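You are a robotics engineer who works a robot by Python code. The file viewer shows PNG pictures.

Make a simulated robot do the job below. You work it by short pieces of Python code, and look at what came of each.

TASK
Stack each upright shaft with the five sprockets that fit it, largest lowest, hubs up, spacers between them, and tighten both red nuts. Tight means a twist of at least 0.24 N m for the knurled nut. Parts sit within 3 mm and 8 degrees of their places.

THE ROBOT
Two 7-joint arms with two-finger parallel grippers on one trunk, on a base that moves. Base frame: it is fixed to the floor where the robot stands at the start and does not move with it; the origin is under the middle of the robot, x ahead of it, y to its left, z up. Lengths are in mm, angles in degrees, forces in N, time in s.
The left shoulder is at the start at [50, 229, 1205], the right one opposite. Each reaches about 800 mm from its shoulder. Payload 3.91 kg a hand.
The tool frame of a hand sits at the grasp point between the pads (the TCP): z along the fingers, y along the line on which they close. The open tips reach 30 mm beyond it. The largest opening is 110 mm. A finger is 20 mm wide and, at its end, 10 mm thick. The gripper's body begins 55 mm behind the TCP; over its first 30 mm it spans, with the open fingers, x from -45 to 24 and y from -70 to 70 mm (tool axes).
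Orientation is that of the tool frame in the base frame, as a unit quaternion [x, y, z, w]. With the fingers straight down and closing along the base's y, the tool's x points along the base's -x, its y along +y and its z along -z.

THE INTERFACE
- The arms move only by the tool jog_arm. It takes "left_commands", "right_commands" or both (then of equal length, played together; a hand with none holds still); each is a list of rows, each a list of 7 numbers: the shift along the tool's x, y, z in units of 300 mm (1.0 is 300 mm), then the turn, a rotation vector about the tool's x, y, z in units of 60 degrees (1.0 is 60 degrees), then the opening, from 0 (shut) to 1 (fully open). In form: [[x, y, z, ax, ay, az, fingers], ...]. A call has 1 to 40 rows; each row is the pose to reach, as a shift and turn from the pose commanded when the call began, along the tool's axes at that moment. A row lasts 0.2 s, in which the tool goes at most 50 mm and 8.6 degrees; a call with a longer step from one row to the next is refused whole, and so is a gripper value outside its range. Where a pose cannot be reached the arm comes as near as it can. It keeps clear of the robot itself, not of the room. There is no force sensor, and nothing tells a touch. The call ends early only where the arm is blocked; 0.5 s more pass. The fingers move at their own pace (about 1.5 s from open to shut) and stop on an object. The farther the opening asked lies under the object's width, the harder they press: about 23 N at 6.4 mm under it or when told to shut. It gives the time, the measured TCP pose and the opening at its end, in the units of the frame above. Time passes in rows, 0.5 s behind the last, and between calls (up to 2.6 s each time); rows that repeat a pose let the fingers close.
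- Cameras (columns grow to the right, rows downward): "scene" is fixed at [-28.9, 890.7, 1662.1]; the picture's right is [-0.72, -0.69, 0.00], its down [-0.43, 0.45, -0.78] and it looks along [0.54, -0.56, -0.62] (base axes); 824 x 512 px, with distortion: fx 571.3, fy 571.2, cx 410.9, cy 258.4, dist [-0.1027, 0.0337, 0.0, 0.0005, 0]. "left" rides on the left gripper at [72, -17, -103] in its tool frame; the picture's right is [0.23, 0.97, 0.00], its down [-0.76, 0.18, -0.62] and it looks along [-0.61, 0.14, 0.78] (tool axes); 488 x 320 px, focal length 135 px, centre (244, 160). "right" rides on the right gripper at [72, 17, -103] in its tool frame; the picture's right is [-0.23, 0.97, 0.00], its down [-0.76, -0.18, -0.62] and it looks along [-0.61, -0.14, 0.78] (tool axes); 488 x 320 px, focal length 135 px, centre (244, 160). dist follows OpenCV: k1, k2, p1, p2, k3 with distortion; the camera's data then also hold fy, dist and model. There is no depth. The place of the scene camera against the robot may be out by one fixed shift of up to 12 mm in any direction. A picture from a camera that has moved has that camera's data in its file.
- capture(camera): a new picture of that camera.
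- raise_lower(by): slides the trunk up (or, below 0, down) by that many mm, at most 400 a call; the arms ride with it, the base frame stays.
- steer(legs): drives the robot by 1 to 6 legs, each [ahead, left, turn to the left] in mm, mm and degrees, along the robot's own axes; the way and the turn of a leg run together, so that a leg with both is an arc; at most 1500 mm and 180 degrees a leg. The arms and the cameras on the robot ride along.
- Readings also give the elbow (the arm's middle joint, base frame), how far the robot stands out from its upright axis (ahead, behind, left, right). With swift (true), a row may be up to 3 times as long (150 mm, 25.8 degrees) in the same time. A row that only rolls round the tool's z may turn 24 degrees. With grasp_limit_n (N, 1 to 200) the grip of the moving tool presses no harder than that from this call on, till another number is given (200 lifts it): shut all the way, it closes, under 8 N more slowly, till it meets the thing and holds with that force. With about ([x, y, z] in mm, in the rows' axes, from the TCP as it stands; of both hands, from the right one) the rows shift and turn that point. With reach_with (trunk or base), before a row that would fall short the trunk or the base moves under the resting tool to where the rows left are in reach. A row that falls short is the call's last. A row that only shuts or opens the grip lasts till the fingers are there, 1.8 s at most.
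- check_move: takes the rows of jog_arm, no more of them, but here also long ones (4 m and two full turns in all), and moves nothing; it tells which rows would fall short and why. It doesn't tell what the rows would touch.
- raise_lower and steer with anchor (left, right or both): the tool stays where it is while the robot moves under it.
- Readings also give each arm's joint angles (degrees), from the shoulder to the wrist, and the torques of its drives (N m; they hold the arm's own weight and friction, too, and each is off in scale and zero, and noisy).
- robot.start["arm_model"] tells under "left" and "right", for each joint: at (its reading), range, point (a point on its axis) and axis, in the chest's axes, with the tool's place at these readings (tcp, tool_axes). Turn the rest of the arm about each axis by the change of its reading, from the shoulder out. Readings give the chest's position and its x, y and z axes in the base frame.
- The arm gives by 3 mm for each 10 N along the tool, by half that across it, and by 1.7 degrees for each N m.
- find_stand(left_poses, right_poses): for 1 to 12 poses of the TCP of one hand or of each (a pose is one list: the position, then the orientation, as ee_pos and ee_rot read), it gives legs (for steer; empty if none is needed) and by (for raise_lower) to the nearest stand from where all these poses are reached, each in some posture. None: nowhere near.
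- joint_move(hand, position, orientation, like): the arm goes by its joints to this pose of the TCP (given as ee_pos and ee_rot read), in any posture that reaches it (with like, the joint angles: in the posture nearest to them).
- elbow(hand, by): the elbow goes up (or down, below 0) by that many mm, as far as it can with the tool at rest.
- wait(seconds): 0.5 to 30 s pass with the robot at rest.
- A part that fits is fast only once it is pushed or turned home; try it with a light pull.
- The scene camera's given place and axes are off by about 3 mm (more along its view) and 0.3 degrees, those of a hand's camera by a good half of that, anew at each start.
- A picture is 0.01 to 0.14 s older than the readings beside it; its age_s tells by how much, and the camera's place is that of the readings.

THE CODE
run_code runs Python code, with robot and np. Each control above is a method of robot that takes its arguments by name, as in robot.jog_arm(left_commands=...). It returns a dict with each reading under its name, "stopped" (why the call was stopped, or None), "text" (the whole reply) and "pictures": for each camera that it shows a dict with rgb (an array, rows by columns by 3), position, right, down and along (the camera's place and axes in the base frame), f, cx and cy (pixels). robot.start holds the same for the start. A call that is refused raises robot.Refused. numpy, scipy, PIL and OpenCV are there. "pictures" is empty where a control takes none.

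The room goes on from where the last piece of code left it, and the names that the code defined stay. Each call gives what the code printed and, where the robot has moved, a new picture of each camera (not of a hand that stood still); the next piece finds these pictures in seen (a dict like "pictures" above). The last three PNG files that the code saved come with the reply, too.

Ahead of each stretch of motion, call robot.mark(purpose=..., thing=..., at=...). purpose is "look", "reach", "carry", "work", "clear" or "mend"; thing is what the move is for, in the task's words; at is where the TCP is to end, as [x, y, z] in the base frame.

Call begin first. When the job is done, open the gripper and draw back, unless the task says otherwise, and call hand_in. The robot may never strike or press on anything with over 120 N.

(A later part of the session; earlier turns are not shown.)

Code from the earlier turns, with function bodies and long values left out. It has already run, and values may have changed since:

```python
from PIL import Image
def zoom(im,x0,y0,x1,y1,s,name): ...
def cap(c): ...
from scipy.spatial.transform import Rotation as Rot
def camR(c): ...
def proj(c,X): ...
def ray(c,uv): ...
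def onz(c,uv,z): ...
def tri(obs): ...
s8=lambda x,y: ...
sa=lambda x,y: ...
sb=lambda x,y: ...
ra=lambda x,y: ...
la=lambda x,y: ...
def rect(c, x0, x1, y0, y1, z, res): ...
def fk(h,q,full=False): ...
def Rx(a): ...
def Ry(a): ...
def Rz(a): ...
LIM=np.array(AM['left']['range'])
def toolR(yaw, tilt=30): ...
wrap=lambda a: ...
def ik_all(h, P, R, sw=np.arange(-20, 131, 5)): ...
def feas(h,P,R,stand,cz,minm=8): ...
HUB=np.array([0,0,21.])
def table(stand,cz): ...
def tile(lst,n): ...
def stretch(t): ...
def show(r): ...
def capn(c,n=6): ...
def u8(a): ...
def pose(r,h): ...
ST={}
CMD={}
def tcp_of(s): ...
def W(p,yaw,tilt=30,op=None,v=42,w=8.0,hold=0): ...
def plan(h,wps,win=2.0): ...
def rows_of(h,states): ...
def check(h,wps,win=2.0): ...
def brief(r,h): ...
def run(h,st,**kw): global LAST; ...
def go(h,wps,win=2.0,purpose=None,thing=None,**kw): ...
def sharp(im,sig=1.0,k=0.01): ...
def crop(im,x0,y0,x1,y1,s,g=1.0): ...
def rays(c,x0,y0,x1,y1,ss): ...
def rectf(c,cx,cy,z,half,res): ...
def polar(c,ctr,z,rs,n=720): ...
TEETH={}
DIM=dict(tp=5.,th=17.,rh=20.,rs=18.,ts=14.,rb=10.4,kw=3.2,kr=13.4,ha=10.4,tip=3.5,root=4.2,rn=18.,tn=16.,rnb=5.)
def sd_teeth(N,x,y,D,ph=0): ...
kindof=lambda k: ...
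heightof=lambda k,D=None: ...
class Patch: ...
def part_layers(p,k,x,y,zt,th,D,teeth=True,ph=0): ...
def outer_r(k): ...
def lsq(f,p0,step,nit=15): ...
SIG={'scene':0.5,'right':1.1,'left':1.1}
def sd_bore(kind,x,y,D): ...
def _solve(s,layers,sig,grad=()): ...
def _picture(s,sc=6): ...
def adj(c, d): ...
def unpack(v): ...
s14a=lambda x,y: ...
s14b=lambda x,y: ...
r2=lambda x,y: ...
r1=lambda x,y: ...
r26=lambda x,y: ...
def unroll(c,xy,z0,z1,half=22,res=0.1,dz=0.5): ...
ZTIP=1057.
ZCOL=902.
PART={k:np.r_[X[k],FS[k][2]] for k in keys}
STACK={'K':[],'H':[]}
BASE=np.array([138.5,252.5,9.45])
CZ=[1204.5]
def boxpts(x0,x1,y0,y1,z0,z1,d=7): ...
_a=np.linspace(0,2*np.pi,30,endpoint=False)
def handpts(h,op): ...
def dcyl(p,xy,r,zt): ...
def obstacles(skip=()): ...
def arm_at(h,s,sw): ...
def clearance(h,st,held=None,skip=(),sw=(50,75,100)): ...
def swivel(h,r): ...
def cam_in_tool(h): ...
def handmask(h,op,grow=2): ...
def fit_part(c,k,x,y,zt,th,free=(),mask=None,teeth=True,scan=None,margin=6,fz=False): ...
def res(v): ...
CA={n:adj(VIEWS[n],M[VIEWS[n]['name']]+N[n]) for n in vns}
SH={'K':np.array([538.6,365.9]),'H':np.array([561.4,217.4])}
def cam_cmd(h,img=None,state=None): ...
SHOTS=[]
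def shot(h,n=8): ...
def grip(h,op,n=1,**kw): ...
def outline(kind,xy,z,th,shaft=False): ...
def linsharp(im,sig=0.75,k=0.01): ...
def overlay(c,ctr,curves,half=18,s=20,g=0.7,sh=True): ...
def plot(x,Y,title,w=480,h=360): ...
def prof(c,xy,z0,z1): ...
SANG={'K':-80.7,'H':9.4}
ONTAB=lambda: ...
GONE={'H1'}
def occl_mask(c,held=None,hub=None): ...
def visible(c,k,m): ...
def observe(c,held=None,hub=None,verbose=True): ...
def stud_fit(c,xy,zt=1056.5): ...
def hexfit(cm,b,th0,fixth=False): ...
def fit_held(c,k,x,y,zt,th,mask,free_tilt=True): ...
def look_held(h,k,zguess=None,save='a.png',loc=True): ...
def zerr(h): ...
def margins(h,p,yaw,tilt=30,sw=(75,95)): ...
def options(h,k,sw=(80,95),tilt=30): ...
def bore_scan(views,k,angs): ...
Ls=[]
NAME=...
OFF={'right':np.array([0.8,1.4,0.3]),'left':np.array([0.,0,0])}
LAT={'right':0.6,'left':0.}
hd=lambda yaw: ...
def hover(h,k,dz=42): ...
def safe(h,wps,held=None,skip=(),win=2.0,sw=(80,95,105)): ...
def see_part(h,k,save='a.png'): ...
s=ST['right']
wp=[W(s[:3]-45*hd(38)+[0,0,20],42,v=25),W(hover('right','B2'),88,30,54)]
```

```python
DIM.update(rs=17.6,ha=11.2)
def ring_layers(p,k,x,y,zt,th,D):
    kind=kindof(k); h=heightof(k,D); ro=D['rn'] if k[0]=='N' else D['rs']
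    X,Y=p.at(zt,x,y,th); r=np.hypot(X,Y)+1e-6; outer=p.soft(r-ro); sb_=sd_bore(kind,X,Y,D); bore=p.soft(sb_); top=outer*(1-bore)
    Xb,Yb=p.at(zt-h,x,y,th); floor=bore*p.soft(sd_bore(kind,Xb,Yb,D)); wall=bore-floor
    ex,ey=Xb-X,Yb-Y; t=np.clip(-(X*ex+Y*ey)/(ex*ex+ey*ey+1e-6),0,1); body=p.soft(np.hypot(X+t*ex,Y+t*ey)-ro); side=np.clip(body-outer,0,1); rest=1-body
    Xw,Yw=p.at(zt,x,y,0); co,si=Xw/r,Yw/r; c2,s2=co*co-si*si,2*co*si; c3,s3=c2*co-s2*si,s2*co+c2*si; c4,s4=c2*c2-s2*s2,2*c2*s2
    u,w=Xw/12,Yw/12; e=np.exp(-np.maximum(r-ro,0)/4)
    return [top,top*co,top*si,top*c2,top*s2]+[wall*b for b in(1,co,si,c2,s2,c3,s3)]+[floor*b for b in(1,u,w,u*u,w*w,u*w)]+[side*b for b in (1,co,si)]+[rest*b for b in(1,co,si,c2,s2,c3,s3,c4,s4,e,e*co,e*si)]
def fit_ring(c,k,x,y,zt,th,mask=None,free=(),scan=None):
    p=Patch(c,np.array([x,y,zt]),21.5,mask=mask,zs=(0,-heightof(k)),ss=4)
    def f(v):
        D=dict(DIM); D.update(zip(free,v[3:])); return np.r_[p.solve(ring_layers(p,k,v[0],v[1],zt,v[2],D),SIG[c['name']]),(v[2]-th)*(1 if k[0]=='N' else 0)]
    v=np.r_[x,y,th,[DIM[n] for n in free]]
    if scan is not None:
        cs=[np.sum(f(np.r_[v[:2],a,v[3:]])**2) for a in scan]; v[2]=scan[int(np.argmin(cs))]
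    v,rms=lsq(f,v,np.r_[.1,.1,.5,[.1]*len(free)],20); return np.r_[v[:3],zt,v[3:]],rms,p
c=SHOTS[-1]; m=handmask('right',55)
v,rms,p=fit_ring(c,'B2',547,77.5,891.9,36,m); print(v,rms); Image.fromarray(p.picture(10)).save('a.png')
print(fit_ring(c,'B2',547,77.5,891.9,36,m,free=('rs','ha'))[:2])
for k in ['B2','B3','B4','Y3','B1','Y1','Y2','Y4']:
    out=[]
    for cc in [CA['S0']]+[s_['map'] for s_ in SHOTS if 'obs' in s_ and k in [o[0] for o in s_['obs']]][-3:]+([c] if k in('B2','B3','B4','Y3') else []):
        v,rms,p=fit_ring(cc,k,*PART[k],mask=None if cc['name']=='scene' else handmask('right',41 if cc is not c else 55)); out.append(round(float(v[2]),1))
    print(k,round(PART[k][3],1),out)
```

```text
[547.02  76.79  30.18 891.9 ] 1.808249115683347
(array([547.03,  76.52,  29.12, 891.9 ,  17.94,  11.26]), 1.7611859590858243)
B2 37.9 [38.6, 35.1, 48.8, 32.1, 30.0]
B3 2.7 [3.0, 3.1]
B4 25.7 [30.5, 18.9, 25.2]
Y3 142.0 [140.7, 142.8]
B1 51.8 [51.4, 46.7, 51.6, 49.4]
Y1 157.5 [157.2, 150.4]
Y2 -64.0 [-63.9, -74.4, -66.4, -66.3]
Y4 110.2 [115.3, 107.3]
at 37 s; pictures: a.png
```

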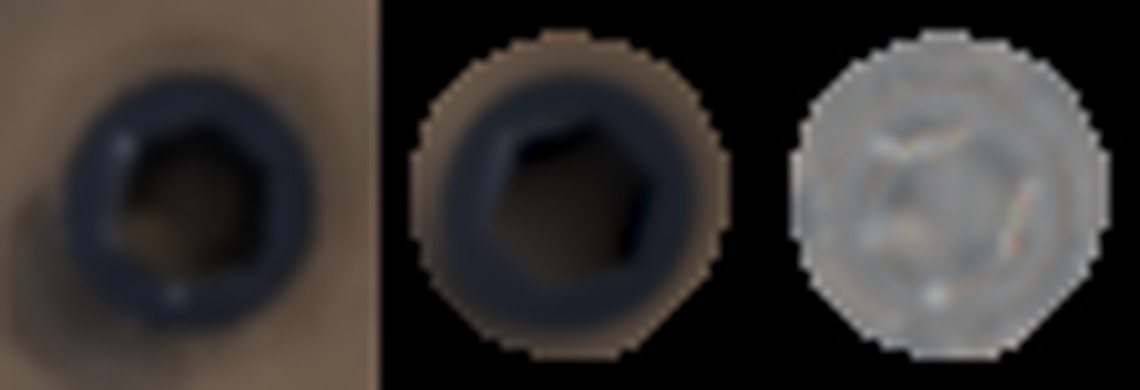

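```python
def hex_harm(c,x,y,z):
    out=[]
    for dz in (0,-6,-12):
        g=polar(c,[x,y],z+dz,np.arange(10.2,13.01,0.4),360); g=np.log(np.maximum(g,3))[...,2]
        F=(g*np.exp(-6j*np.radians(np.arange(360)))).mean(); out.append((round(float(-np.degrees(np.angle(F))/6%60),1),round(float(abs(F)),3)))
    return out
print(hex_harm(c,547.1,76.9,891.9))
for th in (26,30,34,38,42,46):
    p=Patch(c,np.array([547,77,891.9]),21.5,mask=m,zs=(0,-12),ss=4)
    v,rms=lsq(lambda v:p.solve(ring_layers(p,'B2',v[0],v[1],891.9,th,dict(DIM,ha=v[2],rs=v[3])),0.73),[547,76.8,11.2,17.7],[.1,.1,.1,.1]); print(th,v,rms)
for k in ['B2','B3','B4','B1']:
    print(k,hex_harm(CA['S0'],*PART[k][:3]))
cs=dict(c,rgb=linsharp(c['rgb'],0.73,0.01)); t=rectf(cs,547.1,76.9,891.9,22,0.06); t=u8(255*(t.clip(0,110)/110)**0.7)
Image.fromarray(t).save('a.png')
```

```text
[(19.1, 0.01), (25.4, 0.017), (28.8, 0.028)]
26 [547.    76.54  11.22  17.95] 1.7785114250618004
30 [547.05  76.57  11.25  17.94] 1.764912462296542
34 [547.06  76.56  11.17  17.94] 1.7793365405500503
38 [547.05  76.53  11.12  17.96] 1.7993261777097802
42 [547.04  76.52  11.03  17.97] 1.8326549252699638
46 [547.01  76.49  10.99  17.97] 1.86923679219535
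B2 [(39.0, 0.064), (0.4, 0.045), (57.8, 0.096)]
B3 [(3.3, 0.084), (13.4, 0.027), (59.7, 0.072)]
B4 [(25.1, 0.037), (4.9, 0.079), (3.0, 0.057)]
B1 [(51.9, 0.098), (30.5, 0.035), (29.4, 0.064)]
at 37 s; pictures: a.png
```

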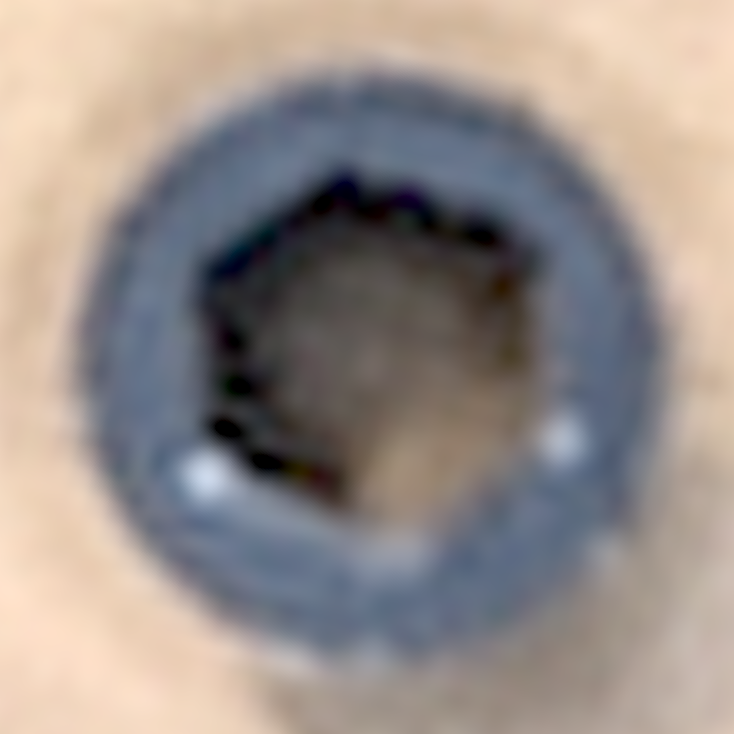

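```python
def hex_harm(c,x,y,z):
    g=polar(c,[x,y],z-2,np.arange(9.8,13.01,0.4),360); g=g[...,2]-g[...,0]
    F=(g*np.exp(-6j*np.radians(np.arange(360)))).mean(); return round(float(-np.degrees(np.angle(F))/6%60),1),round(float(abs(F)),2)
print(hex_harm(c,547.05,76.55,891.9))
def topview(c,xyz,half=24,res=0.08,top=None):
    cs=dict(c,rgb=linsharp(c['rgb'],SIG[c['name']],0.015)); t=rectf(cs,*xyz,half,res); top=top or np.percentile(t,99)
    return u8(255*(t.clip(0,top)/top)**0.75)
def take(h,k,v,dz=2.0):
    yaw,tilt=ST[h][3:5]; p=np.r_[v[:2],PART[k][2]-OFF[h][2]+dz]-LAT[h]*hd(yaw+90)
    go(h,[W(p+[0,0,14],yaw,tilt,v=22),W(p,yaw,tilt,v=10)],win=1.5,purpose='reach',thing=NAME[k])
    grip(h,30 if k[0] in 'KH' else 26); GONE.add(k)
    c=shot(h,10); m=handmask(h,c['op']+1); z=p[2]-dz
    w,rms,_=(fit_part if k[0] in 'KH' else fit_ring)(c,k,v[0],v[1],z,v[2],mask=m)
    print('in hand',w[:4],'offset fwd,left',Rz(-yaw)[:2,:2]@(w[:2]-p[:2]),'rms',round(rms,1),hex_harm(c,w[0],w[1],z) if k[0]=='B' else '')
    HELD[h]=dict(k=k,off=Rz(-yaw)@np.r_[w[:2]-p[:2],-dz],ang=w[2]-yaw)
    Image.fromarray(topview(c,[w[0],w[1],z])).save('a.png'); return c,w
HELD={}
c,w=take('right','B2',[547.05,76.55,37.3])
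```

```text
(37.4, 0.47)
right stop None t 38.3 hub [545.67  75.34 893.58] err [-1.98 -1.14 -0.32] rot [-0.16  0.08 -0.16] w 54.7
   q [91.4, 75.6, -117.8, 118.1, -79.5, 43.4, -47.2] elbow [369.3, -242.4, 1199.9] chest [139.4, 253.2, 1207.3] tq [7.62, -0.77, 5.31, 1.86, 0.25, -0.31, -0.01]
right stop None t 39.3 hub [545.67  75.34 893.48] err [-1.98 -1.14 -0.42] rot [-0.16  0.08 -0.16] w 35.1
   q [91.4, 75.6, -117.8, 118.1, -79.5, 43.4, -47.2] elbow [369.3, -242.4, 1199.9] chest [139.4, 253.2, 1207.3] tq [7.88, -0.5, 5.42, 1.97, 0.26, -0.26, 0.02]
in hand [546.68  77.96  37.64 891.93] offset fwd,left [1.4  1.02] rms 1.5 (36.5, 0.88)
at 39 s; pictures: scene, right, a.png
```

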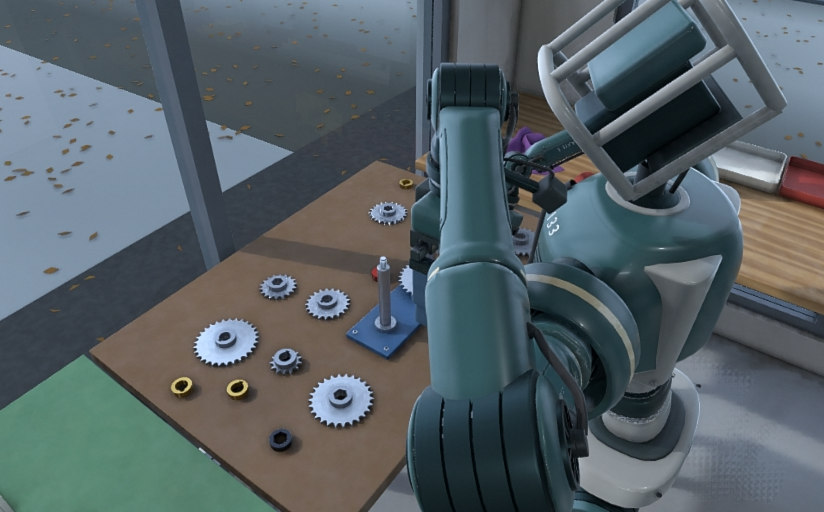

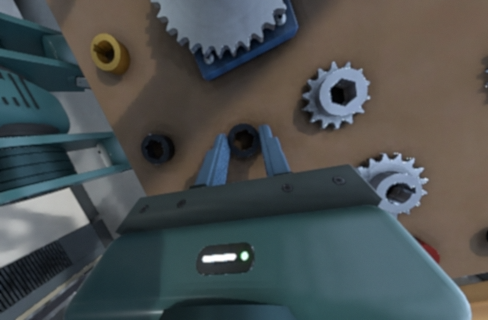

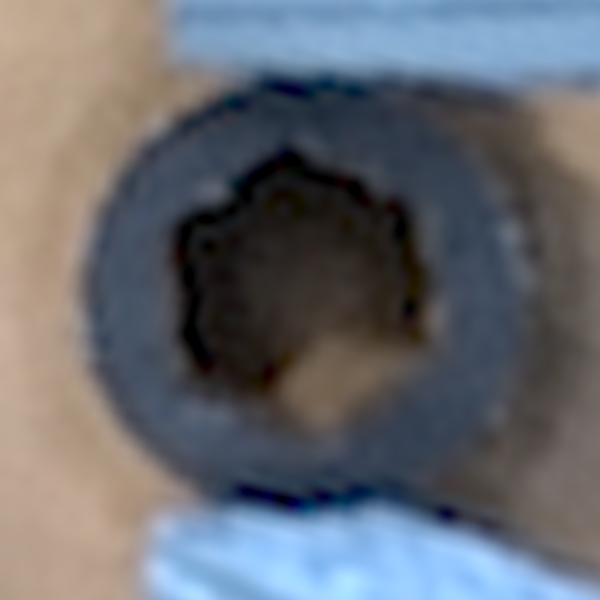

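```python
HELD['right']['ang']=37.2-88
ZSH=1040.
def shaft_of(k): return 'K' if kindof(k)=='key' else 'H'
def place_yaw(h,near):
    k=HELD[h]['k']; s=shaft_of(k); per=360 if s=='K' else 60; y=SANG[s]-HELD[h]['ang']; return near+((y-near+per/2)%per-per/2)
def place_xy(h,yaw,off=None):
    return np.r_[SH[shaft_of(HELD[h]['k'])],0]-(OFF[h] if off is None else np.array(off,float))*[1,1,0]-Rz(yaw)@HELD[h]['off']*[1,1,0]
def carry_wps(h,near,via=None,off=None,vias=()):
    k=HELD[h]['k']; yaw=place_yaw(h,near); s=ST[h]; tilt=s[4]; xy=place_xy(h,yaw,off); dz=heightof(k)-HELD[h]['off'][2]
    ztop=ZTIP+dz+16; d=s[:3]-xy; d[2]=0; L=np.linalg.norm(d); r=min(L,outer_r(k)+45)
    mid=xy+d/L*r if via is None else np.r_[via,0]
    fr=np.clip(1-r/L,0.6,0.85)
    return [W(s[:3]+[0,0,28],s[3],tilt,v=20)]+list(vias)+[W(mid+[0,0,ztop],s[3]+(yaw-s[3])*fr,tilt),W(xy+[0,0,ztop],yaw,tilt,v=35),W(xy+[0,0,ZSH+dz+4],yaw,tilt,v=14)]
def over(h):
    k=HELD[h]['k']; s=shaft_of(k); st=ST[h]; c=shot(h,10); b=st[:3]+Rz(st[3])@HELD[h]['off']; th=st[3]+HELD[h]['ang']
    if k[0] in 'KH':
        v,rms,_=fit_held(c,k,*b,th,handmask(h,c['op']+1),False); print('in-hand change',v[:2]-b[:2],round(v[2]-th,1),round(v[3]-b[2],1)); b=np.r_[v[:2],b[2]]; th=v[2]
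        HELD[h]['off']=Rz(-st[3])@(b-st[:3]); HELD[h]['ang']=th-st[3]
    cm=observe(c,k,b+OFF[h])
    # the shaft as seen from the located camera, put back into the commanded frame
    q=(np.r_[SH[s],ZSH]-cm['position'])@camR(cm); sm=c['position']+camR(c)@q
    zt=sm[2]+ZTIP-ZSH; sv,rms=stud_fit(c,sm[:2],zt)
    print('shaft - bore: by map',sm[:2]-b[:2],'by stud',sv[:2]-b[:2],'r',sv[2].round(2),'rms',round(rms,1),'dz',round(sm[2]-ZSH,1),'angle',round(th,1))
    kd=kindof(k)
    Image.fromarray(overlay(c,b,[(outline(kd,b[:2],b[2],th),(0,255,0)),(outline(6,b[:2],zt,0),(255,255,0)),(outline(outer_r(k) if k[0] in 'YB' else 20,b[:2],b[2],0),(0,128,0))],half=22,s=14,sh=False,g=0.7)).save('a.png')
    return sm[:2]-b[:2],sv[:2]-b[:2]
wp=carry_wps('right',90,off=[0,0.5,0]); print([(w['p'],w['yaw']) for w in wp]); print(clearance('right',plan('right',wp[:-1]),'B2',sw=(90,105)))
r=go('right',wp,purpose='carry',thing='black spacer')
d1,d2=over('right')
```

```text
[(array([547.65,  76.53, 921.93]), np.float64(88.0)), (array([ 555.98,  152.87, 1087.  ]), np.float64(89.25999999999999)), (array([ 562.82,  215.5 , 1087.  ]), 90.1), (array([ 562.82,  215.5 , 1058.  ]), 90.1)]
{('part', 'studH'): (18, 8), ('fing', 'studH'): (22, 9)}
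right stop None t 42.1 hub [ 562.48  216.92 1056.27] err [-0.34  1.5  -1.69] rot [-0.26  0.1  -0.16] w 35.0
   q [110.4, 53.3, -107.4, 118.7, -69.3, 55.5, -21.2] elbow [451.9, -168.9, 1270.7] chest [139.1, 253.5, 1205.9] tq [10.38, -2.25, 6.37, -0.62, 0.25, -0.34, -0.03]
located by ['K3', 'N1', 'Y4'] shift [-0.32 -0.3  -0.3  -0.01  0.04 -0.05] rms 0.51 map-cmd [-1.33  2.71 -0.61]
shaft - bore: by map [ 1.09 -1.4 ] by stud [ 0.04 -1.88] r 6.07 rms 7.8 dz 0.6 angle 39.3
at 42 s; pictures: scene, right, a.png
```

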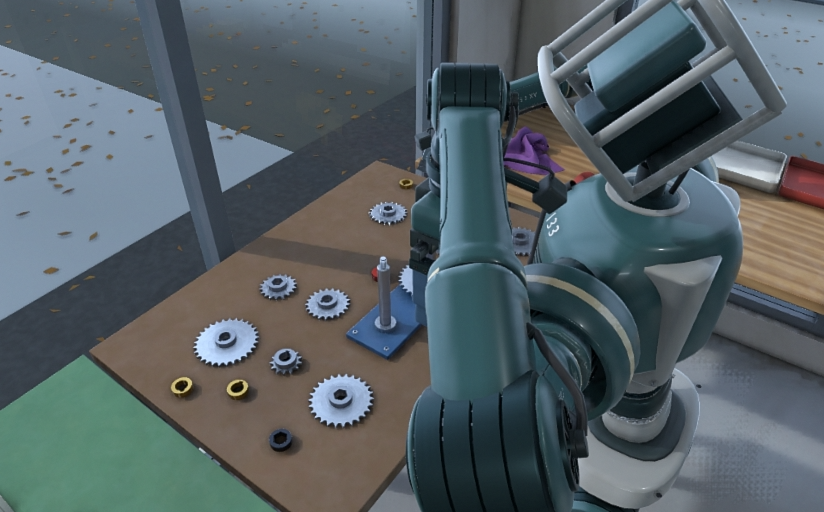

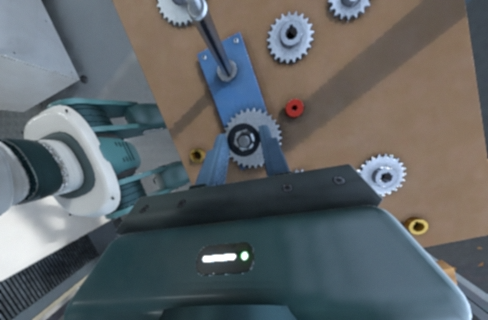

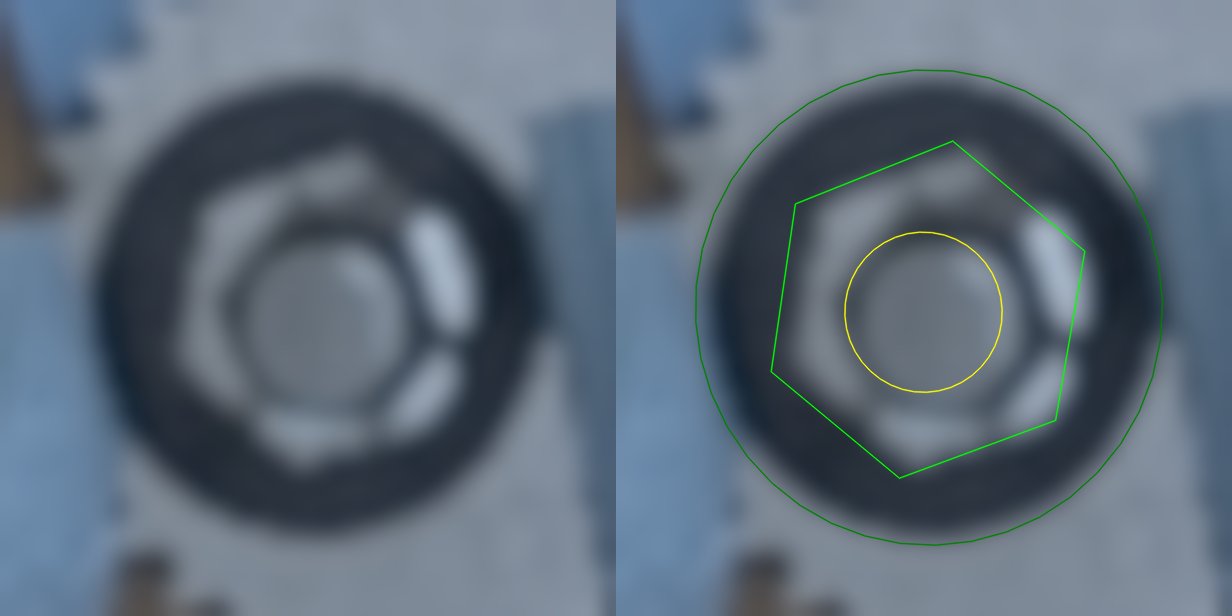

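```python
def seat_top(s): return ZCOL+sum(18. if k[0] in 'KH' else 12. for k in STACK[s])
ZCOL=902.5
def enter(h,d,dyaw=0,over_=5.5):
    k=HELD[h]['k']; st=ST[h]; xy=st[:3]*[1,1,0]+np.r_[d,0]; dz=heightof(k)-HELD[h]['off'][2]; yaw=st[3]+dyaw
    zend=ZSH-2.5-over_+dz-(4 if kindof(k)=='key' else 0); zend=max(zend,seat_top(shaft_of(k))+dz-0.5)
    go(h,[W(xy+[0,0,st[2]-2],yaw,st[4],v=3),W(xy+[0,0,zend],yaw,st[4],v=4.5)],win=1.0,purpose='carry',thing=NAME[k])
    return zerr(h)<2.8
def lower(h,zmin=936.):
    k=HELD[h]['k']; st=ST[h]; xy=st[:3]*[1,1,0]; z=max(zmin,seat_top(shaft_of(k))+heightof(k)-HELD[h]['off'][2]-0.3)
    if st[2]-z<1: return
    wps=([W(xy+[0,0,z+10],st[3],st[4],v=22)] if st[2]-z>16 else [])+[W(xy+[0,0,z],st[3],st[4],v=7)]
    go(h,wps,win=1.5,purpose='carry',thing=NAME[k])
def release(h):
    k=HELD[h]['k']; robot.mark(purpose='clear',thing=NAME[k],at=[float(x) for x in CMD[h][0]])
    grip(h,56 if k[0] in 'KH' else 54); STACK[shaft_of(k)].append(k); HELD.pop(h)
if enter('right',[0.45,-0.9]):
    lower('right')
```

```text
right stop None t 43.2 hub [ 561.78  215.17 1045.64] err [-1.49  0.7  -0.29] rot [-0.41  0.1  -0.16] w 35.0
   q [109.1, 53.3, -108.0, 118.7, -70.6, 54.5, -21.5] elbow [456.6, -167.7, 1268.9] chest [138.9, 253.4, 1205.9] tq [10.61, -1.81, 6.27, -0.41, 0.08, -0.7, -0.01]
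right stop None t 45.1 hub [561.88 214.3  934.21] err [-1.39 -0.3  -1.79] rot [-0.   -0.04  0.06] w 35.0
   q [97.5, 50.9, -116.5, 116.4, -83.3, 40.8, -22.4] elbow [471.5, -155.2, 1226.5] chest [137.7, 253.9, 1207.5] tq [11.06, -0.03, 5.98, 0.05, -0.06, -0.28, -0.02]
at 45 s; pictures: scene, right
```

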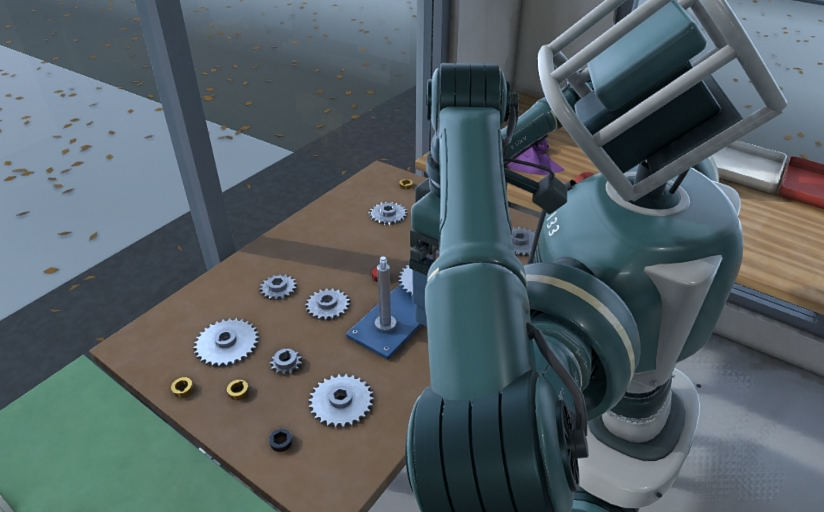

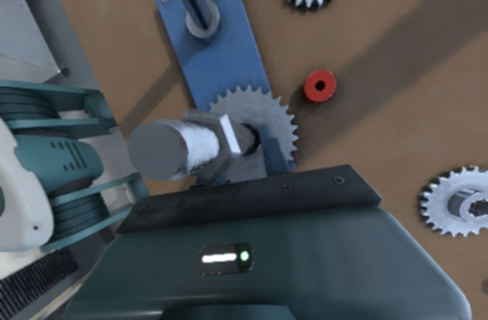

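```python
release('right')
for k in ['H3','B4','B3','H5','K2','K4']: print(k,options('right',k,(90,105))[:5])
for k in ['H2','B1','H4']: print(k,options('left',k,(90,105))[:6])
s=ST['right']
wp=[W(s[:3]-50*hd(90)+[0,0,25],90,v=25),W([660,110,975],85),W(hover('right','H3'),78,30,58)]
safe('right',wp)
```

```text
right stop None t 45.7 hub [561.28 215.1  934.61] err [-1.99  0.5  -1.39] rot [-0.   -0.04  0.06] w 54.0
   q [97.4, 50.9, -116.5, 116.3, -83.2, 40.9, -22.5] elbow [471.5, -155.2, 1226.5] chest [137.9, 253.8, 1207.5] tq [10.6, -0.7, 5.86, 1.05, 0.15, -0.35, 0.0]
H3 [(22, 80, 76), (18, 70, 66), (22, 20, 76), (25, 30, 86), (29, 40, 96)]
B4 [(21, 60, 74), (24, 70, 84), (19, 80, 94), (18, 50, 64), (21, 0, 74)]
B3 [(19, 150, 127), (17, 140, 117), (18, 150, 67), (14, 130, 107), (16, 140, 57)]
H5 [(23, 100, 79), (26, 110, 89), (31, 120, 99), (29, 130, 109), (24, 140, 119)]
K2 [(11, 150, 6), (7, 140, -4), (3, 130, -14), (6, -70, 146), (5, -60, 156)]
K4 [(22, 110, 26), (25, 120, 36), (20, 130, 46), (16, 100, 16), (15, 140, 56)]
H2 [(21, -120, -141), (25, -110, -131), (26, -100, -121), (23, -90, -111), (22, -140, -101), (27, -130, -91)]
B1 [(21, -120, -133), (25, -110, -123), (27, -100, -113), (22, -90, -103), (25, -60, -73), (31, -50, -63)]
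H4 [(27, -60, -39), (30, -50, -29), (27, -40, -19), (22, -30, -9), (27, -60, -99), (36, -50, -89)]
11 rows; near: {('fing', 'shaftH'): (12, 0), ('fing', 'studH'): (20, 1), ('fing', 'H1'): (8, 0), ('fing', 'B2'): (6, 0), ('body', 'shaftH'): (9, 0), ('body', 'studH'): (14, 0)}
every row is in reach
at 46 s; pictures: scene, right
```

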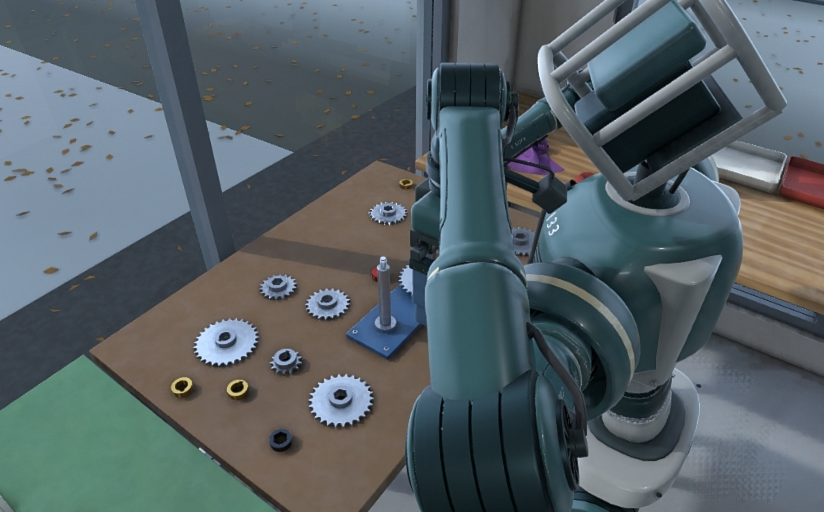

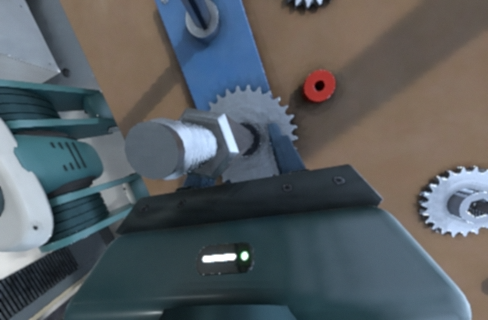

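```python
r=go('right',wp,purpose='reach',thing=NAME['H3'])
vH3=see_part('right','H3')
P,R=pose(r,'left'); print(P,CMD['left'][0],'swivel',swivel('left',r))
wp=[W(hover('left','H2',50),-92,30,58)]
safe('left',wp)
for y in (-50,-60,-70,-90,-110): print(y,[round(margins('left',np.r_[SH['H'],z],y,30,(90,105))) for z in (950,1095)])
```

```text
right stop None t 48.3 hub [818.9   81.51 940.22] err [-1.42 -1.3   0.09] rot [ 0.12  0.27 -0.03] w 57.7
   q [86.8, 36.0, -103.0, 43.9, -52.0, 65.5, -70.6] elbow [514.1, -85.4, 1182.5] chest [139.4, 253.2, 1202.1] tq [15.3, 0.35, 4.45, 0.22, 0.38, -0.16, 0.03]
H3 seen at [821.02  81.93  43.03 898.12] vs map [ 0.62 -0.85] -0.4 rms 9.2
[ 257.1  516.  1284.1] [ 256.9  515.3 1283.1] swivel 110
13 rows; near: {}
every row is in reach
-50 [35, 37]
-60 [36, 38]
-70 [37, 39]
-90 [36, 37]
-110 [32, 33]
at 48 s; pictures: scene, right, a.png
```

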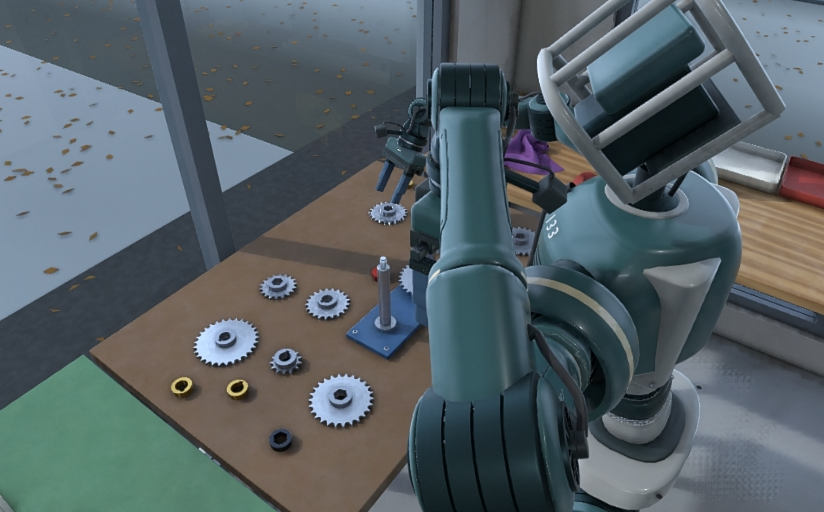

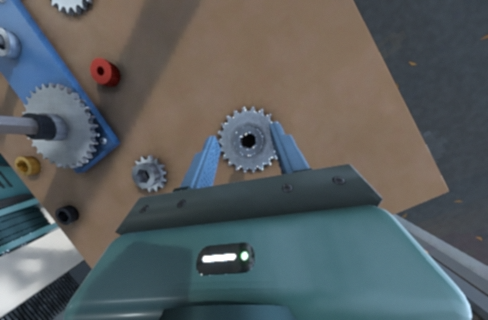

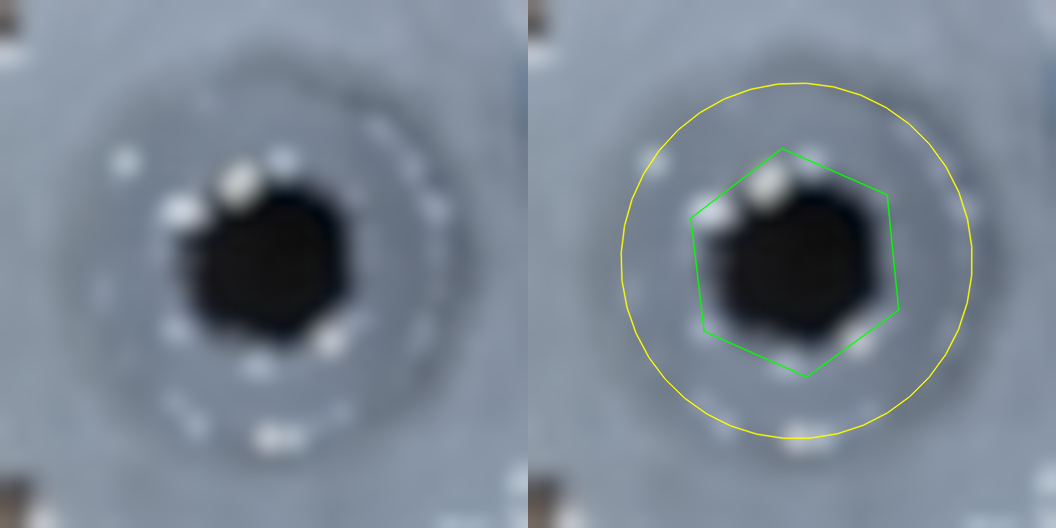

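```python
r=go('left',wp,purpose='reach',thing=NAME['H2'])
v=see_part('left','H2'); c=SHOTS[-1]; print(c['dpos'],'swivel',swivel('left',r))
print(fit_part(c,'H2',v[0],v[1],v[3],v[2],mask=handmask('left',58),free=('sig',),fz=True)[:2])
cm=observe(c)
Image.fromarray(crop(c['rgb']*(0.5+0.5*handmask('left',58)[...,None]),100,40,400,240,4)).save('b.png')
```

```text
left stop None t 51.6 hub [470.79 536.51 947.41] err [-1.11  0.41 -1.01] rot [ 0.    0.12 -0.05] w 57.8
   q [-47.6, 129.9, 18.2, 113.5, -33.7, 40.4, -91.2] elbow [270.3, 745.5, 1330.3] chest [139.5, 253.5, 1205.1] tq [10.39, 4.43, 4.27, -0.81, 0.21, 0.01, 0.0]
H2 seen at [471.67 534.34  60.47 898.42] vs map [-0.28 -1.76] 0.2 rms 5.6
[1.08 1.65 1.59] swivel 133
(array([471.72, 534.38,  60.46, 899.05,   0.89]), 5.581112149469504)
located by ['K5'] shift [ 0.04  0.07  0.05 -0.01  0.01 -0.  ] rms 0.04 map-cmd [1.02 1.72 1.56]
at 52 s; pictures: scene, left, a.png, b.png
```

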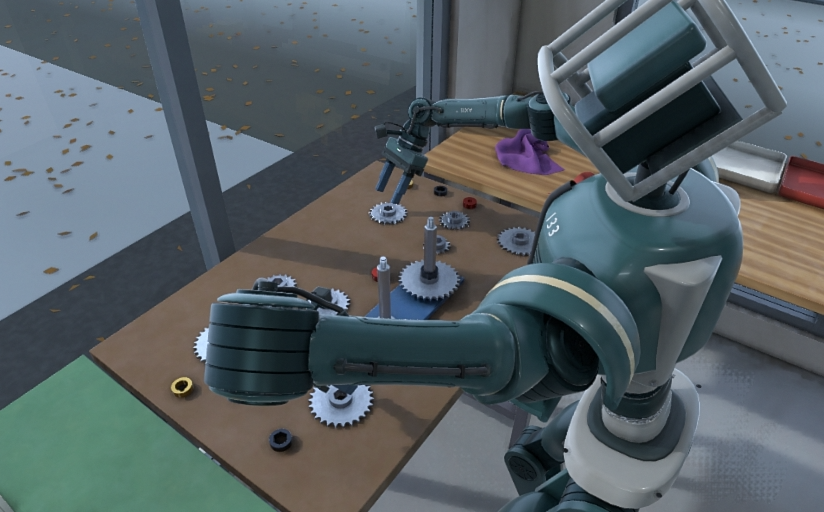

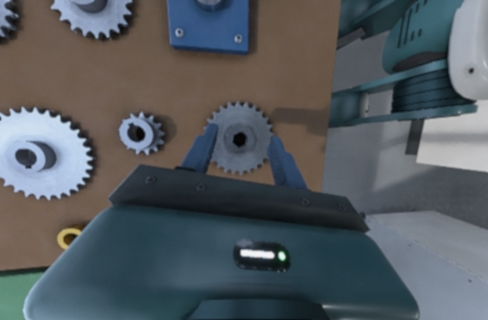

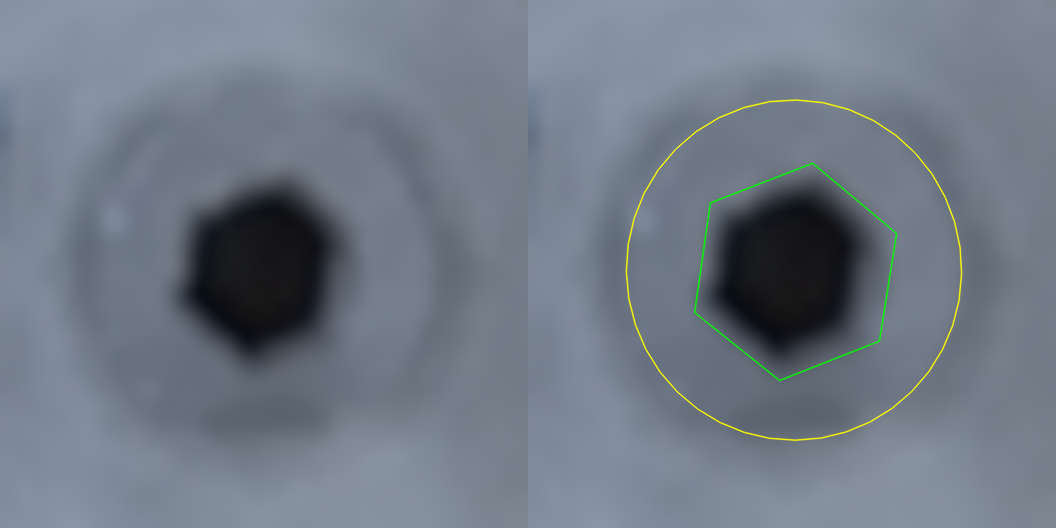

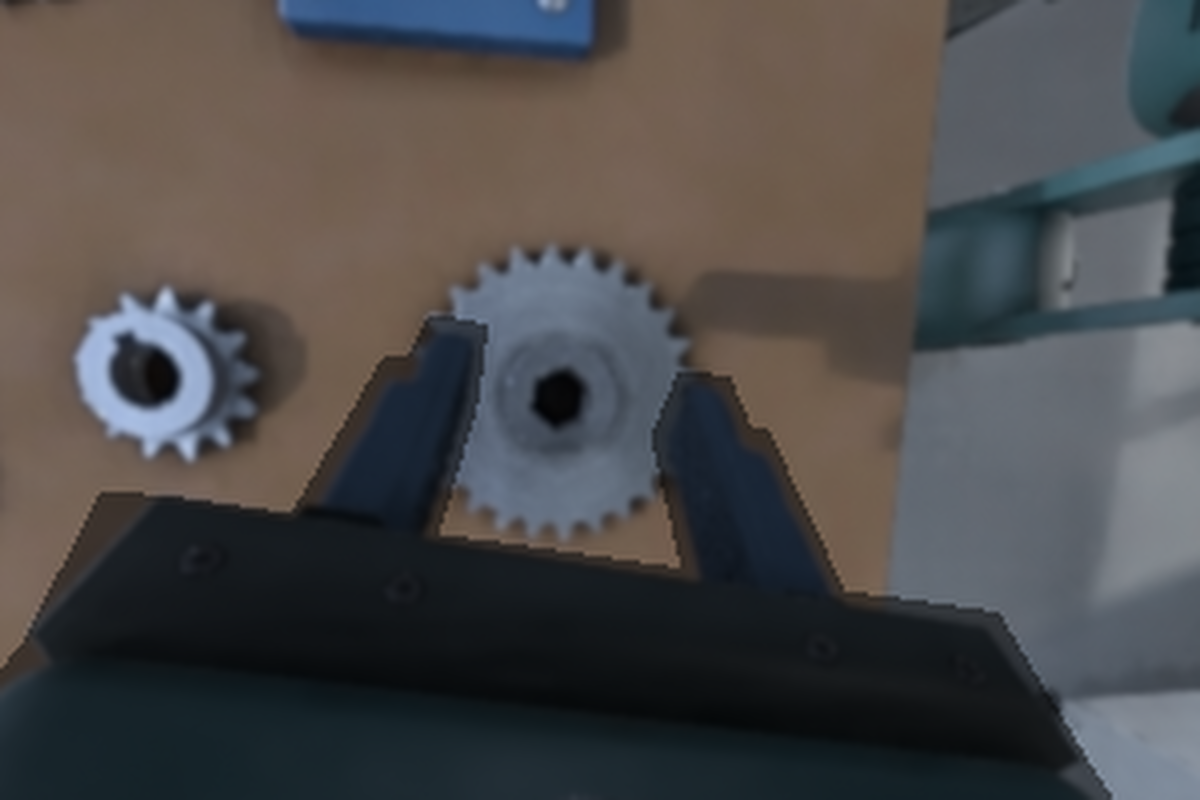

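```python
SIG['left']=0.87; OFF['left']=np.array([0.3,1.5,0.])
c,w=take('left','H2',v)
print(fit_part(c,'H2',w[0],w[1],w[3],w[2],mask=handmask('left',41),fz=True)[:2])
wp=carry_wps('left',-60); print([(w_['p'],w_['yaw']) for w_ in wp]); safe('left',wp[:-1],'H2',sw=(95,110,130))
```

```text
left stop None t 52.9 hub [470.99 536.51 900.81] err [-0.63  2.17  0.39] rot [ 0.    0.12 -0.05] w 57.8
   q [-57.5, 130.7, 20.4, 110.6, -34.7, 35.2, -94.1] elbow [296.8, 743.4, 1302.9] chest [139.6, 253.5, 1205.1] tq [10.4, 3.01, 4.36, -0.62, 0.22, 0.07, -0.02]
left stop None t 53.7 hub [471.42 535.33 901.3 ] err [-0.23  0.97  0.89] rot [0.06 0.06 0.05] w 39.6
   q [-57.4, 130.7, 20.3, 110.8, -34.8, 35.0, -93.9] elbow [293.6, 745.5, 1303.3] chest [139.5, 253.5, 1205.1] tq [10.27, 3.42, 4.21, -0.49, 0.22, 0.07, 0.01]
in hand [471.39 534.04  60.57 898.42] offset fwd,left [ 0.3  -0.26] rms 5.5 
(array([471.35, 533.87,  60.57, 897.12]), 5.438381219533061)
[(array([471.67, 534.34, 928.42]), np.float64(-92.0)), (array([ 534.02,  313.67, 1093.3 ]), np.float64(-65.12970289641508)), (array([ 561.53,  216.3 , 1093.3 ]), np.float64(-53.27330692197184)), (array([ 561.53,  216.3 , 1064.3 ]), np.float64(-53.27330692197184))]
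14 rows; near: {('part', 'shaftK'): (-13, 7), ('part', 'studK'): (-6, 7), ('fing', 'shaftK'): (-1, 7), ('fing', 'studK'): (-4, 7), ('part', 'studH'): (18, 12)}
left hand would fall short: row 11, 12, 13, 14 (row 11: joint 1, 2 at its end (1 is at the shoulder); short by 34.0 mm and 4.0 degrees; another posture of the arm reaches the last pose; with reach_with the robot looks for a place from which the rows are in reach)
at 54 s; pictures: scene, left, a.png
```

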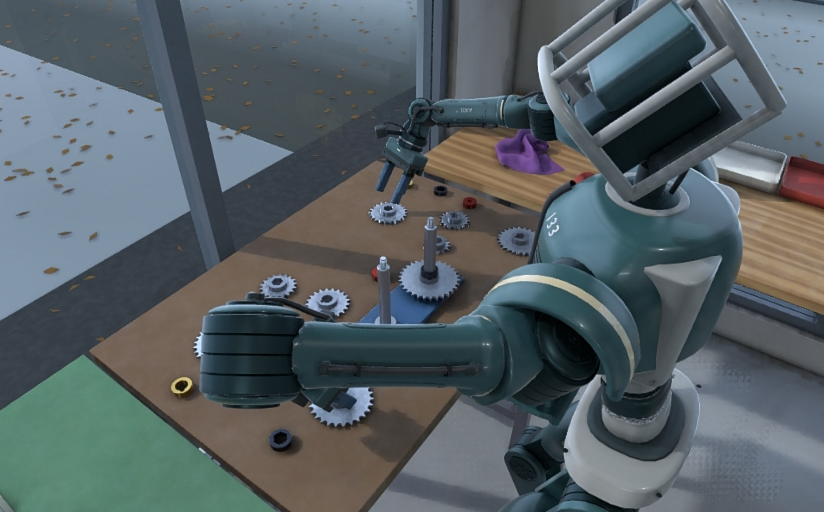

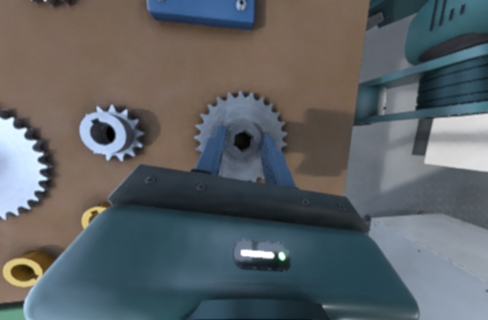

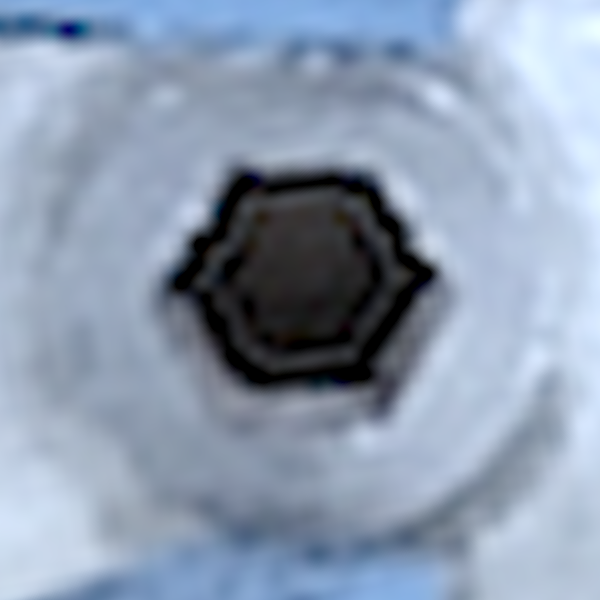

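```python
def ik_branch(h,s,sw,second):
    out=[]
    for m,t,q,E,Wr in arm_at(h,s,sw):
        q=q.copy()
        if (q[1]>90)!=second: q[0]=wrap(q[0]+180); q[1]=180-q[1]; q[2]=wrap(q[2]+180)
        out.append((np.minimum(q-LIM[:,0],LIM[:,1]-q).min(),t,q))
    return out
def fkb(h,q):
    P,R=fk(h,q); Rb=Rz(BASE[2]); return Rb@P+np.array([BASE[0],BASE[1],CZ[0]]),Rb@R
def jpath(h,q0,q1,held):
    O=obstacles((held,)); out=[]; worst=(999,''); Rin=toolR(0).T
    for t in np.linspace(0,1,21):
        P,R=fkb(h,q0+(q1-q0)*t); f,b=handpts(h,40); up=R@Rin[:,2]
        part=np.c_[outer_r(held)*np.cos(_a),outer_r(held)*np.sin(_a),np.full(30,-20)]@Rin.T+HUB
        pts=np.vstack([f,b,part])@R.T+P
        for n,xy,rr,zt in O:
            d=dcyl(pts,xy,rr,zt)
            if d<worst[0]: worst=(round(float(d)),n)
        out.append(np.r_[P+R@HUB,np.degrees(np.arccos(up[2]))])
    return np.array(out),worst
for z0 in (960,1050,1110):
    s0=np.r_[471.7,534.3,z0,-92,30,30]; A=ik_branch('left',s0,np.arange(110,140,4),True); q0=min(A,key=lambda a:abs(a[2][1]-130)+abs(a[2][2]-19))[2]
    for s1 in [np.r_[480,500,1120,-85,30,30],np.r_[561,216,1125,-53,30,30]]:
        for m,t,q1 in ik_branch('left',s1,(65,80,95),False):
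            o_,w_=jpath('left',q0,q1,'H2'); a,b=s0[:3],s1[:3]; d=(b-a)/np.linalg.norm(b-a); e=o_[:,:3]-a; dev=np.linalg.norm(e-np.outer(np.clip(e@d,0,np.linalg.norm(b-a)),d),axis=1).max()
            print(z0,s1[:3],t,'q0',q0.round(),'q1',q1.round(),'dev',round(dev),'zmin',round(o_[:,2].min()),'tilt',round(o_[:,3].max()),w_,o_[10,:3].round())
```

```text
code57:20: RuntimeWarning: invalid value encountered in arccos
  out.append(np.r_[P+R@HUB,np.degrees(np.arccos(up[2]))])
Traceback (most recent call last):
  File "code57", line 27, in <module>
    print(z0,s1[:3],t,'q0',q0.round(),'q1',q1.round(),'dev',round(dev),'zmin',round(o_[:,2].min()),'tilt',round(o_[:,3].max()),w_,o_[10,:3].round())
                                                                                                          ~~~~~^^^^^^^^^^^^^^^
ValueError: cannot convert float NaN to integer
at 54 s; pictures: none, as the robot has not moved
```

```python
def jpath(h,q0,q1,held):
    O=obstacles((held,)); out=[]; worst=(999,''); Rin=toolR(0).T
    for t in np.linspace(0,1,21):
        P,R=fkb(h,q0+(q1-q0)*t); f,b=handpts(h,40); up=R@Rin[:,2]
        part=np.c_[outer_r(held)*np.cos(_a),outer_r(held)*np.sin(_a),np.full(30,-20)]@Rin.T+HUB
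        pts=np.vstack([f,b,part])@R.T+P
        for n,xy,rr,zt in O:
            d=dcyl(pts,xy,rr,zt)
            if d<worst[0]: worst=(round(float(d)),n)
        out.append(np.r_[P+R@HUB,np.degrees(np.arccos(min(1,up[2])))])
    return np.array(out),worst
for z0 in (960,1050,1110):
    s0=np.r_[471.7,534.3,z0,-92,30,30]; A=ik_branch('left',s0,np.arange(110,140,4),True); q0=min(A,key=lambda a:abs(a[2][1]-130)+abs(a[2][2]-19))[2]
    for s1 in [np.r_[480,500,1120,-85,30,30],np.r_[561,216,1125,-53,30,30]]:
        for m,t,q1 in ik_branch('left',s1,(65,80,95),False):
            o_,w_=jpath('left',q0,q1,'H2'); a,b=s0[:3],s1[:3]; d=(b-a)/np.linalg.norm(b-a); e=o_[:,:3]-a; dev=np.linalg.norm(e-np.outer(np.clip(e@d,0,np.linalg.norm(b-a)),d),axis=1).max()
            print(z0,s1[:3],t,'q0',q0.round(),'q1',q1.round(),'dev',round(dev),'zmin',round(o_[:,2].min()),'tilt',round(o_[:,3].max()),w_,o_[10,:3].round())
```

```text
960 [ 480  500 1120] 65 q0 [-46. 128.  20. 114. -36.  42. -88.] q1 [ 68.  60. -43. 116. -68.  96. -36.] dev 102 zmin 960 tilt 12 (67, 'B1') [ 447.  610. 1048.]
960 [ 480  500 1120] 80 q0 [-46. 128.  20. 114. -36.  42. -88.] q1 [ 92.  66. -73. 116. -61.  84. -41.] dev 114 zmin 960 tilt 14 (67, 'B1') [ 452.  618. 1050.]
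960 [ 480  500 1120] 95 q0 [-46. 128.  20. 114. -36.  42. -88.] q1 [ 123.   66. -110.  116.  -52.   73.  -48.] dev 124 zmin 960 tilt 21 (67, 'B1') [ 459.  616. 1047.]
960 [ 561  216 1125] 65 q0 [-46. 128.  20. 114. -36.  42. -88.] q1 [  81.    8.  -61.  104. -108.   92.   27.] dev 107 zmin 960 tilt 28 (-3, 'shaftK') [507. 568. 966.]
960 [ 561  216 1125] 80 q0 [-46. 128.  20. 114. -36.  42. -88.] q1 [ 92.  12. -73. 104. -99.  81.  30.] dev 110 zmin 960 tilt 31 (-1, 'studK') [523. 562. 986.]
960 [ 561  216 1125] 95 q0 [-46. 128.  20. 114. -36.  42. -88.] q1 [103.  14. -85. 104. -90.  69.  30.] dev 114 zmin 960 tilt 35 (5, 'studK') [ 540.  552. 1005.]
1050 [ 480  500 1120] 65 q0 [-31. 128.  19. 115. -31.  54. -84.] q1 [ 68.  60. -43. 116. -68.  96. -36.] dev 91 zmin 1050 tilt 11 (95, 'studK') [ 440.  605. 1087.]
1050 [ 480  500 1120] 80 q0 [-31. 128.  19. 115. -31.  54. -84.] q1 [ 92.  66. -73. 116. -61.  84. -41.] dev 99 zmin 1050 tilt 14 (95, 'studK') [ 445.  611. 1089.]
1050 [ 480  500 1120] 95 q0 [-31. 128.  19. 115. -31.  54. -84.] q1 [ 123.   66. -110.  116.  -52.   73.  -48.] dev 106 zmin 1050 tilt 21 (93, 'studK') [ 453.  606. 1088.]
1050 [ 561  216 1125] 65 q0 [-31. 128.  19. 115. -31.  54. -84.] q1 [  81.    8.  -61.  104. -108.   92.   27.] dev 94 zmin 1011 tilt 26 (0, 'studK') [ 511.  564. 1011.]
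1050 [ 561  216 1125] 80 q0 [-31. 128.  19. 115. -31.  54. -84.] q1 [ 92.  12. -73. 104. -99.  81.  30.] dev 93 zmin 1031 tilt 29 (7, 'studK') [ 524.  556. 1031.]
1050 [ 561  216 1125] 95 q0 [-31. 128.  19. 115. -31.  54. -84.] q1 [103.  14. -85. 104. -90.  69.  30.] dev 95 zmin 1049 tilt 33 (19, 'studK') [ 539.  545. 1052.]
1110 [ 480  500 1120] 65 q0 [-22. 131.  18. 113. -25.  62. -84.] q1 [ 68.  60. -43. 116. -68.  96. -36.] dev 90 zmin 1105 tilt 11 (95, 'studK') [ 433.  610. 1113.]
1110 [ 480  500 1120] 80 q0 [-22. 131.  18. 113. -25.  62. -84.] q1 [ 92.  66. -73. 116. -61.  84. -41.] dev 98 zmin 1109 tilt 14 (95, 'studK') [ 439.  616. 1116.]
1110 [ 480  500 1120] 95 q0 [-22. 131.  18. 113. -25.  62. -84.] q1 [ 123.   66. -110.  116.  -52.   73.  -48.] dev 105 zmin 1110 tilt 22 (95, 'studK') [ 447.  611. 1115.]
1110 [ 561  216 1125] 65 q0 [-22. 131.  18. 113. -25.  62. -84.] q1 [  81.    8.  -61.  104. -108.   92.   27.] dev 104 zmin 1034 tilt 25 (5, 'studK') [ 509.  573. 1037.]
1110 [ 561  216 1125] 80 q0 [-22. 131.  18. 113. -25.  62. -84.] q1 [ 92.  12. -73. 104. -99.  81.  30.] dev 100 zmin 1057 tilt 29 (18, 'studK') [ 522.  565. 1058.]
1110 [ 561  216 1125] 95 q0 [-22. 131.  18. 113. -25.  62. -84.] q1 [103.  14. -85. 104. -90.  69.  30.] dev 97 zmin 1079 tilt 33 (28, 'studK') [ 536.  554. 1079.]
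at 54 s; pictures: none, as the robot has not moved
```

```python
s=ST['left'].copy()
r=go('left',[W([s[0],s[1],965],-92,v=25)],win=1.5,purpose='carry',thing=NAME['H2'])
s1=np.r_[482,495,1110,-85,30,30.]; q1=ik_branch('left',s1,(78,),False)[0][2]; P,R=tcp_of(s1)
print(q1,jpath('left',np.array(r['left_joint angles']),q1,'H2')[1])
robot.mark(purpose='carry',thing=NAME['H2'],at=[float(x) for x in P])
r=robot.joint_move(hand='left',position=[float(x) for x in P],orientation=[float(x) for x in Rot.from_matrix(R).as_quat()],like=[float(x) for x in q1])
LAST=r; ST['left']=s1; CMD['left']=(P,R); brief(r,'left'); print('swivel',swivel('left',r))
wp=carry_wps('left',-60)[2:]; print([(w_['p'],w_['yaw']) for w_ in wp]); safe('left',wp[:-1],'H2',sw=(70,80,95))
```

```text
left stop None t 55.1 hub [472.47 535.63 966.1 ] err [0.87 1.27 1.11] rot [0.08 0.24 0.09] w 39.6
   q [-44.6, 129.4, 18.3, 114.3, -34.1, 42.6, -89.3] elbow [266.1, 743.8, 1333.5] chest [139.7, 253.6, 1205.1] tq [10.68, 4.19, 5.75, -1.47, 0.61, 0.0, -0.03]
[ 85.46  65.11 -67.26 116.95 -63.47  84.52 -39.83] (70, 'B1')
left stop None t 59.9 hub [ 483.05  494.96 1110.9 ] err [ 1.02 -0.06  0.91] rot [ 0.06 -0.05  0.13] w 39.6
   q [82.5, 64.5, -63.5, 117.1, -64.4, 86.0, -38.9] elbow [255.7, 778.8, 1191.2] chest [140.1, 254.0, 1203.9] tq [10.93, 1.38, 7.34, -0.95, 0.56, -0.7, -0.02]
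swivel 76
[(array([ 561.53,  216.3 , 1093.3 ]), np.float64(-53.27330692197184)), (array([ 561.53,  216.3 , 1064.3 ]), np.float64(-53.27330692197184))]
11 rows; near: {('part', 'studK'): (24, 6), ('part', 'studH'): (19, 9)}
every row is in reach
at 60 s; pictures: scene, left
```

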